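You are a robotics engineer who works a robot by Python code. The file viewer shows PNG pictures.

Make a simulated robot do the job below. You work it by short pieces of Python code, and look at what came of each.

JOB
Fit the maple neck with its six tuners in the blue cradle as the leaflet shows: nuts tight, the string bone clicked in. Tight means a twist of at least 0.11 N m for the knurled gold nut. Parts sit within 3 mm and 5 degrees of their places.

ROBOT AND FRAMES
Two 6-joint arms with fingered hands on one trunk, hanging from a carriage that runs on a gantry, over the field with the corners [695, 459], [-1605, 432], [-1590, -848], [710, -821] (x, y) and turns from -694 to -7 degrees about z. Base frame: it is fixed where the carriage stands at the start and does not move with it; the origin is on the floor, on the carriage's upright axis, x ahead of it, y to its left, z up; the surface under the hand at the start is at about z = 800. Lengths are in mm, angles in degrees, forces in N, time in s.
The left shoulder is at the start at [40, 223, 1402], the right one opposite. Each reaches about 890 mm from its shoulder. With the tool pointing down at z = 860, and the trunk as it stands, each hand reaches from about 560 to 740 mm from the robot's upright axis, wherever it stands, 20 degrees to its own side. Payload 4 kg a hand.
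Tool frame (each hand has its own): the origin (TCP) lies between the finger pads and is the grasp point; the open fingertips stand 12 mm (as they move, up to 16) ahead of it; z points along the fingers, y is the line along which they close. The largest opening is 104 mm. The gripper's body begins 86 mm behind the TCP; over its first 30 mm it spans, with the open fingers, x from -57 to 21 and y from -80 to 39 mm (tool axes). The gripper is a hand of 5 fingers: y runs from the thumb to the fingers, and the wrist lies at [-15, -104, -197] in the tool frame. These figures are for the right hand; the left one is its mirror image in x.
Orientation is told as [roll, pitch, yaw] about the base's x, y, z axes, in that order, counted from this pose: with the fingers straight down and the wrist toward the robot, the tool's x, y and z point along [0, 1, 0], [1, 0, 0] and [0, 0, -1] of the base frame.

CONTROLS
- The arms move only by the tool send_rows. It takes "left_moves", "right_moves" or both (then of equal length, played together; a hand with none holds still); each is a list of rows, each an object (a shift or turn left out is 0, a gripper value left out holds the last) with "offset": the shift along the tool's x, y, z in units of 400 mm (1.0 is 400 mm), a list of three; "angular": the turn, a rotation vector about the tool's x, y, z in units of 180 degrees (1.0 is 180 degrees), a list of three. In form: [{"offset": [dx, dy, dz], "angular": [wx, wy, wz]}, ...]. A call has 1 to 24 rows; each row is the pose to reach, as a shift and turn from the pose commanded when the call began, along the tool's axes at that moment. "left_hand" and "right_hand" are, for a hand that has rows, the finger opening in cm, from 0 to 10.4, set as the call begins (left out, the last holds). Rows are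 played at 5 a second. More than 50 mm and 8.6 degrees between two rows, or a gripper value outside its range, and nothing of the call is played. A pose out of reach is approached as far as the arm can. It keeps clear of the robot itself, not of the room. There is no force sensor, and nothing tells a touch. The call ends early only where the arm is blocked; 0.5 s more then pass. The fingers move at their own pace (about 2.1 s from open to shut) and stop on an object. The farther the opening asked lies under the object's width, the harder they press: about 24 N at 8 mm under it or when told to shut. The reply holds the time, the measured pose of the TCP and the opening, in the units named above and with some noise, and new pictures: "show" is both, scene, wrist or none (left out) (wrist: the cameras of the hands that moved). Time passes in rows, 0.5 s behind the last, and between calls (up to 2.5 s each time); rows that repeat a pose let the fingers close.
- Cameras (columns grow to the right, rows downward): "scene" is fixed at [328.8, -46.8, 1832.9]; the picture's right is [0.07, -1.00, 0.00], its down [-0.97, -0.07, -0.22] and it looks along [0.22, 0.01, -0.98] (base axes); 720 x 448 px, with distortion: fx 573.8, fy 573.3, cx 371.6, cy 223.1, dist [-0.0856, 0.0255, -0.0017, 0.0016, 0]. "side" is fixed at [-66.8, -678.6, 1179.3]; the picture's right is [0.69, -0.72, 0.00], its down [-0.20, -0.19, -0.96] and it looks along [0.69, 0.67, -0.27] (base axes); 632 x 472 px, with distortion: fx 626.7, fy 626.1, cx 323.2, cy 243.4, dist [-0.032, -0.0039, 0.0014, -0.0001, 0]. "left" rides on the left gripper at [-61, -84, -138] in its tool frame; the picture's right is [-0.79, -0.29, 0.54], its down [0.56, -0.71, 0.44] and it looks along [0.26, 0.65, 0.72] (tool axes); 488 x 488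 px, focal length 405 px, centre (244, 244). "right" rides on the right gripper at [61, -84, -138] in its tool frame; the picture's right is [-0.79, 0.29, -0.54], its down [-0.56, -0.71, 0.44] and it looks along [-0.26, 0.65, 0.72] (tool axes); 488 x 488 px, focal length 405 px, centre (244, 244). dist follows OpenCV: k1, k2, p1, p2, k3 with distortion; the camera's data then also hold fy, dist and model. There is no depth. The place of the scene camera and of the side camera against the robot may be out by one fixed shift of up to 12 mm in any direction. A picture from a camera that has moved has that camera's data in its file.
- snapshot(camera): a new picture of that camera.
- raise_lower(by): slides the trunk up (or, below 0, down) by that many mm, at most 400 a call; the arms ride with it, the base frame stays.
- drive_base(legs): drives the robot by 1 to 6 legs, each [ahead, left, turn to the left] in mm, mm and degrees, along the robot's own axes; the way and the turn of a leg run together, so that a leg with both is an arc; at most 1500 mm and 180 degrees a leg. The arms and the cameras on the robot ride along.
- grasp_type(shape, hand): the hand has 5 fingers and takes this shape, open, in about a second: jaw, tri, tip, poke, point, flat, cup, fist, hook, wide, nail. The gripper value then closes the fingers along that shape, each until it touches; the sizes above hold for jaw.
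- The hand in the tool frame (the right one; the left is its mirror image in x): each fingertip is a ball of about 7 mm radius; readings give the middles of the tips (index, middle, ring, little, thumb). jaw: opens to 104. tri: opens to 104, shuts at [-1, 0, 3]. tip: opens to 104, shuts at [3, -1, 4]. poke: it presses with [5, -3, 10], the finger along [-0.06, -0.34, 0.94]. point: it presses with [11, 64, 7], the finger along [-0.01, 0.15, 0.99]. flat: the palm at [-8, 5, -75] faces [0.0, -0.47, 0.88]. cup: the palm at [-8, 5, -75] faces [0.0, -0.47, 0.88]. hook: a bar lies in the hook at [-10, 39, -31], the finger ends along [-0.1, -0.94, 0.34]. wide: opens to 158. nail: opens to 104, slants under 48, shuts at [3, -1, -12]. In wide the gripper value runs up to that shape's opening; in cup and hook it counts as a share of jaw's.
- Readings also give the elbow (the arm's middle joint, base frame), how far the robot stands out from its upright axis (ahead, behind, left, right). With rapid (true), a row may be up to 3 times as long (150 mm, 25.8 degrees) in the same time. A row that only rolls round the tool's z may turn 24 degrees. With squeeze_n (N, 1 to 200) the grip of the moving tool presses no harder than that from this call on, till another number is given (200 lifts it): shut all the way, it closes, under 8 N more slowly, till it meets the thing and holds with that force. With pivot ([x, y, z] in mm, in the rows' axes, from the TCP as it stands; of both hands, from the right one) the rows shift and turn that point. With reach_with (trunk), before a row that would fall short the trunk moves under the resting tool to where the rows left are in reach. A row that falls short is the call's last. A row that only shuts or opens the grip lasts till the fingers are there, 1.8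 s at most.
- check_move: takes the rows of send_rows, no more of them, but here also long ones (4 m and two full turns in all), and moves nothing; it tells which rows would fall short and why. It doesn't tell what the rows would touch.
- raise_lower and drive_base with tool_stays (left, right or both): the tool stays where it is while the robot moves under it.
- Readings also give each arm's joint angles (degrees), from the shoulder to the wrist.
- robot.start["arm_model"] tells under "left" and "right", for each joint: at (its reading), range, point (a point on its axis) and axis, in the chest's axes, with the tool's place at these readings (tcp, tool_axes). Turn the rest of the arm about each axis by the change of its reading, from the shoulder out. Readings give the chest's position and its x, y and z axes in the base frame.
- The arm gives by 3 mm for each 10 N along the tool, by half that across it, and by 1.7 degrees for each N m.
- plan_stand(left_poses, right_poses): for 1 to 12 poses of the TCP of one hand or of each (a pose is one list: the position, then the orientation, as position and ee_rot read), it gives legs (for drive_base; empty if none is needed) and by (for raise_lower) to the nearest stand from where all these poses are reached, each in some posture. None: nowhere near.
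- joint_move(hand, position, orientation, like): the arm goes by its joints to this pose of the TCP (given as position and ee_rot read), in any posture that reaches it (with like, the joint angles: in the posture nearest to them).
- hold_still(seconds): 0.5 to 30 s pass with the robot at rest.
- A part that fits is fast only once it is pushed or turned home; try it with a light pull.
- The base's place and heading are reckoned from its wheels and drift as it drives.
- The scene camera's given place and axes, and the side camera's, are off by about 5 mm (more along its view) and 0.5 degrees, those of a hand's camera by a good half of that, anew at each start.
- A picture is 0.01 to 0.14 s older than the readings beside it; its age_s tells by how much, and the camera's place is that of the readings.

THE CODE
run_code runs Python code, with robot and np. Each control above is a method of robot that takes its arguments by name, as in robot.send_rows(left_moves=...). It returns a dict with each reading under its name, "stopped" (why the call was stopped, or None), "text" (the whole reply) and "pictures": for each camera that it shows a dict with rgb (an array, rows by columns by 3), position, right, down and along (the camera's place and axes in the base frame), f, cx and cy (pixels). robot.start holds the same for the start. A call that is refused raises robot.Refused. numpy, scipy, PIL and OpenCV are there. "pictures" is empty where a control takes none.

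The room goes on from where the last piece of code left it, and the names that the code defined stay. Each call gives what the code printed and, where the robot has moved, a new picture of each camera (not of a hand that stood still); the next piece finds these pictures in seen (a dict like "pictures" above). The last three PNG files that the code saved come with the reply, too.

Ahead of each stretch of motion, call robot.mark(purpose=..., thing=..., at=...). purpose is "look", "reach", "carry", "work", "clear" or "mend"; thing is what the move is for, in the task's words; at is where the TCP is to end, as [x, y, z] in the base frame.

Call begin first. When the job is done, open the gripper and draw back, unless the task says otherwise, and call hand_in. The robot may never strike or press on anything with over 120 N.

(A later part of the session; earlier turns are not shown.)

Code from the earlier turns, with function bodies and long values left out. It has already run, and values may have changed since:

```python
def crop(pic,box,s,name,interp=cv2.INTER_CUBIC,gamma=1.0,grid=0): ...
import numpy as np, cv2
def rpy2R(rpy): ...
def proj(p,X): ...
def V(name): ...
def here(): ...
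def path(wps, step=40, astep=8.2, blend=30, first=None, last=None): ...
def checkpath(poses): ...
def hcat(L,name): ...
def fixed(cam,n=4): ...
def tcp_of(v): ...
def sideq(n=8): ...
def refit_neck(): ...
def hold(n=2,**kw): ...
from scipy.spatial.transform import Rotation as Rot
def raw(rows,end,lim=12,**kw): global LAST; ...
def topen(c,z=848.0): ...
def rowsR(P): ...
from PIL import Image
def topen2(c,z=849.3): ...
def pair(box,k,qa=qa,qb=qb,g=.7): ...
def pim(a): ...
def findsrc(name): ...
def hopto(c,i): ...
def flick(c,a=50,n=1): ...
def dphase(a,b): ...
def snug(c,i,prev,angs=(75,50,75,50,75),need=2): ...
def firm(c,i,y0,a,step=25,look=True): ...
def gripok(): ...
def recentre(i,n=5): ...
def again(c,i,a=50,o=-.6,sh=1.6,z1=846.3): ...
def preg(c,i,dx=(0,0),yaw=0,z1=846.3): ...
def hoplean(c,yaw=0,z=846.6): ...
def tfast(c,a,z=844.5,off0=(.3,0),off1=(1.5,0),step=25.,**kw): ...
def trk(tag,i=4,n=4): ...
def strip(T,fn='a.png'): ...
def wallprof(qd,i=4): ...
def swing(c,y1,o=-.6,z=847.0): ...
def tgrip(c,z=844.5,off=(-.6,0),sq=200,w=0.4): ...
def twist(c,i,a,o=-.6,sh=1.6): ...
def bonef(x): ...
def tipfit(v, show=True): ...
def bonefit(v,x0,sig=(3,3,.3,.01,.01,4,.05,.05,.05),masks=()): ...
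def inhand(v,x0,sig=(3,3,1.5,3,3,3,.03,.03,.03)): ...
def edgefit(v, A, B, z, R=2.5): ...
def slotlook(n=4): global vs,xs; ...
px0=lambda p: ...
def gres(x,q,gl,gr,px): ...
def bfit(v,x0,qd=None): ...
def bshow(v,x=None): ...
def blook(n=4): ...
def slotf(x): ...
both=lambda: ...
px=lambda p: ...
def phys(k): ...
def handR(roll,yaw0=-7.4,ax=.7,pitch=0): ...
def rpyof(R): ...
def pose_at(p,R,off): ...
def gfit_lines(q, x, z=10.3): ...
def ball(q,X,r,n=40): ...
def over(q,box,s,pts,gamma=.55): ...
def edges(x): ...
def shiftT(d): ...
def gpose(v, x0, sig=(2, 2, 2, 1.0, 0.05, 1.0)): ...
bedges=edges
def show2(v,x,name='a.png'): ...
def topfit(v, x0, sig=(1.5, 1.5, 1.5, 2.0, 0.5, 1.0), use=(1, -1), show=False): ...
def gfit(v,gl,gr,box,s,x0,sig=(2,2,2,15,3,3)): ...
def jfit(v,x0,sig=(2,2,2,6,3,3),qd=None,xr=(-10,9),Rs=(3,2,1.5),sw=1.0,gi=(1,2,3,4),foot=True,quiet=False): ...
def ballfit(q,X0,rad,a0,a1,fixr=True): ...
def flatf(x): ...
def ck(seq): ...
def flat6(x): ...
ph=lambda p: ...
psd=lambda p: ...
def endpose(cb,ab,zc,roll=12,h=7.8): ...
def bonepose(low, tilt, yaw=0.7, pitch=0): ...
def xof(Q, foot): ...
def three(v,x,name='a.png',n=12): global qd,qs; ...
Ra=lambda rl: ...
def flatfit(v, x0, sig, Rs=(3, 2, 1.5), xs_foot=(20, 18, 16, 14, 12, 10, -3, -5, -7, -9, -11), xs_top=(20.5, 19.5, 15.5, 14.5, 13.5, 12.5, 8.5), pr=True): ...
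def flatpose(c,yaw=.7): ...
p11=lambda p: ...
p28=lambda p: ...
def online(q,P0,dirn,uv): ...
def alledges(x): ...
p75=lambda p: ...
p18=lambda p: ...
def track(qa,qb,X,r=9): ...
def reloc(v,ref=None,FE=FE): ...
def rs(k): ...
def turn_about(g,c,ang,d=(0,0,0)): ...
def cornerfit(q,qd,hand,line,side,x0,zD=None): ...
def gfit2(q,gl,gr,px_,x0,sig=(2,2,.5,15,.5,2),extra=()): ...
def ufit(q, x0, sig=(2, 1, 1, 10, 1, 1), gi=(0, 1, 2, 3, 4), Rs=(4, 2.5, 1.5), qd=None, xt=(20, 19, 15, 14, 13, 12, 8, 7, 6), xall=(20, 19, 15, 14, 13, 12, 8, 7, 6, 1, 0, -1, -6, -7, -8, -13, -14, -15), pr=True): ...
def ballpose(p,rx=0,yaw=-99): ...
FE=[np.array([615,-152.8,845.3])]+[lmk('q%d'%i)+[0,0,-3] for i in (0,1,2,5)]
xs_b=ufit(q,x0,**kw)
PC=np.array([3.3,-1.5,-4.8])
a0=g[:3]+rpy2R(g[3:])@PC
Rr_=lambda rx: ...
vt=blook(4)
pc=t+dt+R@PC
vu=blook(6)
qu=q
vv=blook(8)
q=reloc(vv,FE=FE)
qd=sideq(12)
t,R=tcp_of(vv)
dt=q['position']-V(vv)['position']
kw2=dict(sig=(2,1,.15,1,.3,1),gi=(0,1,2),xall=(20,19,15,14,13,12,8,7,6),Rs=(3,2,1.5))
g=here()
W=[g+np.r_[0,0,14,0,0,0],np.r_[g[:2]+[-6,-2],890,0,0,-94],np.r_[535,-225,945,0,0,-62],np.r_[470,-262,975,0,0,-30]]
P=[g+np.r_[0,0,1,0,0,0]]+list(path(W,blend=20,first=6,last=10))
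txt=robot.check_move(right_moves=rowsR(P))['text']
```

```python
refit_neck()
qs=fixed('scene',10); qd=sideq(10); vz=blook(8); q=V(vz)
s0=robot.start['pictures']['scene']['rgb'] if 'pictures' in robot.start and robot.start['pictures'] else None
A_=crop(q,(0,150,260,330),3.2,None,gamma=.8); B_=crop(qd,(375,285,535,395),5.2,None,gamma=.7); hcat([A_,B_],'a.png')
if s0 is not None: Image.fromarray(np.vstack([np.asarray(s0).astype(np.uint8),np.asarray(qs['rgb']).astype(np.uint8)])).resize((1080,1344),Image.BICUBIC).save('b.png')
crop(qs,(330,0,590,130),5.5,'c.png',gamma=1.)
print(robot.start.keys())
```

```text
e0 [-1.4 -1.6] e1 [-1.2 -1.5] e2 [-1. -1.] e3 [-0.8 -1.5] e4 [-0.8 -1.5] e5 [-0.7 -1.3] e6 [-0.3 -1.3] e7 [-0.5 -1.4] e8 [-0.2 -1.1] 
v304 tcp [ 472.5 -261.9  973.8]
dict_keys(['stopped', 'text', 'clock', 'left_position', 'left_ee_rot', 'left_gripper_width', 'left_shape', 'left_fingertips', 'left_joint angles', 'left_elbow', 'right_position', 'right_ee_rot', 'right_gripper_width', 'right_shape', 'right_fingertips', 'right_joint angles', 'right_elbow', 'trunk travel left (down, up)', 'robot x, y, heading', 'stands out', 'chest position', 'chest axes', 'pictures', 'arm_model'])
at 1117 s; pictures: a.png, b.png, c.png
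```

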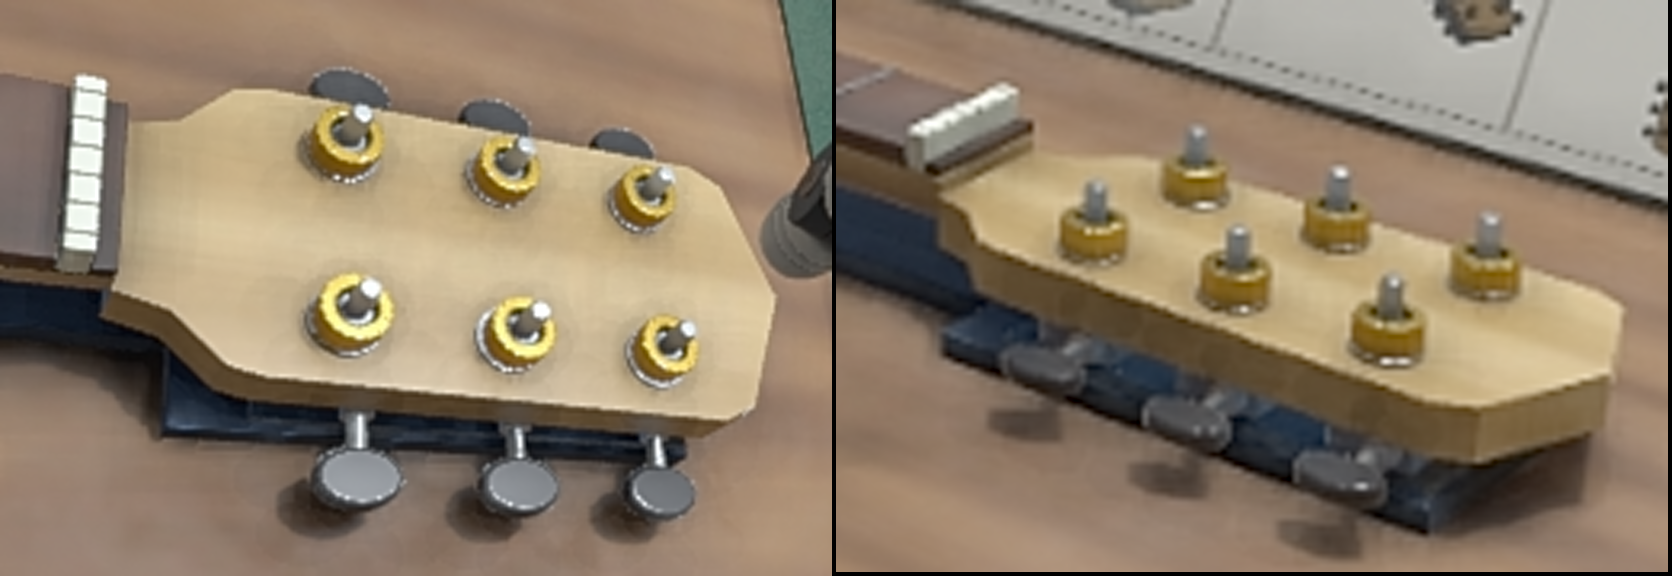

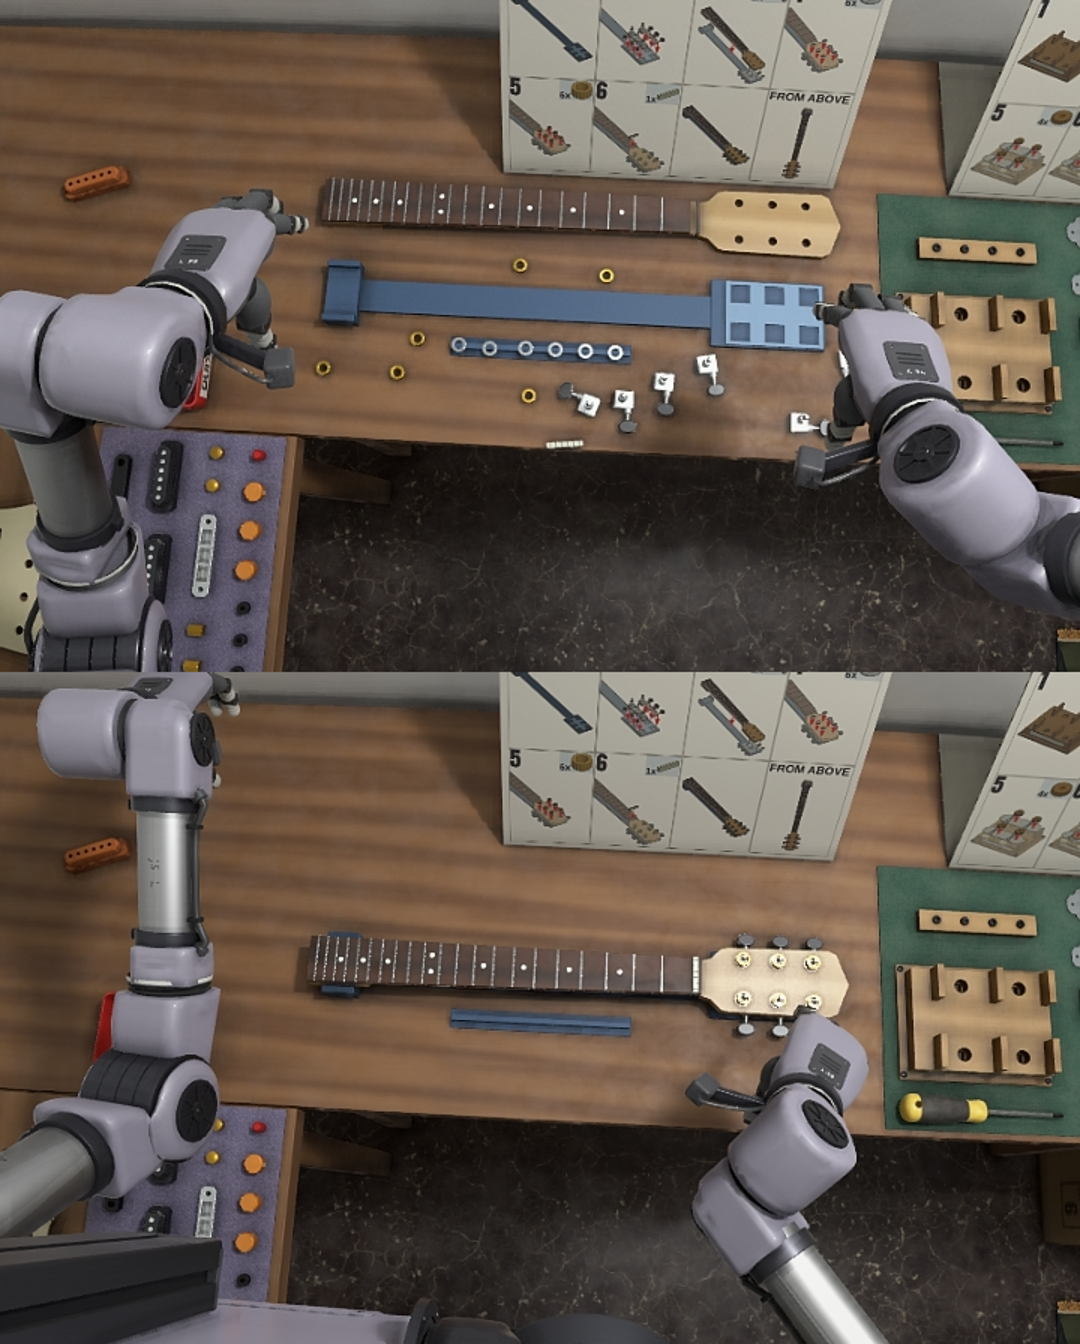

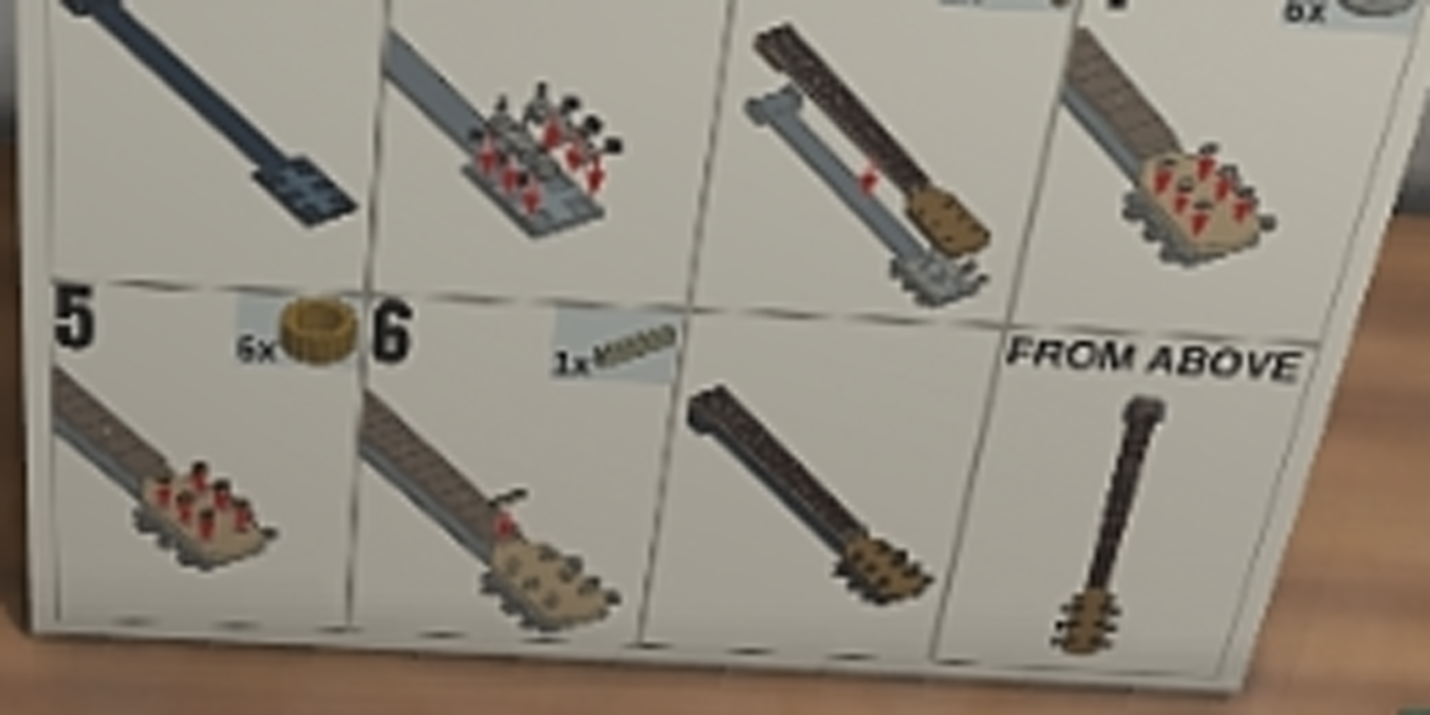

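Request:
hand_in()

```text
Handed in.
```

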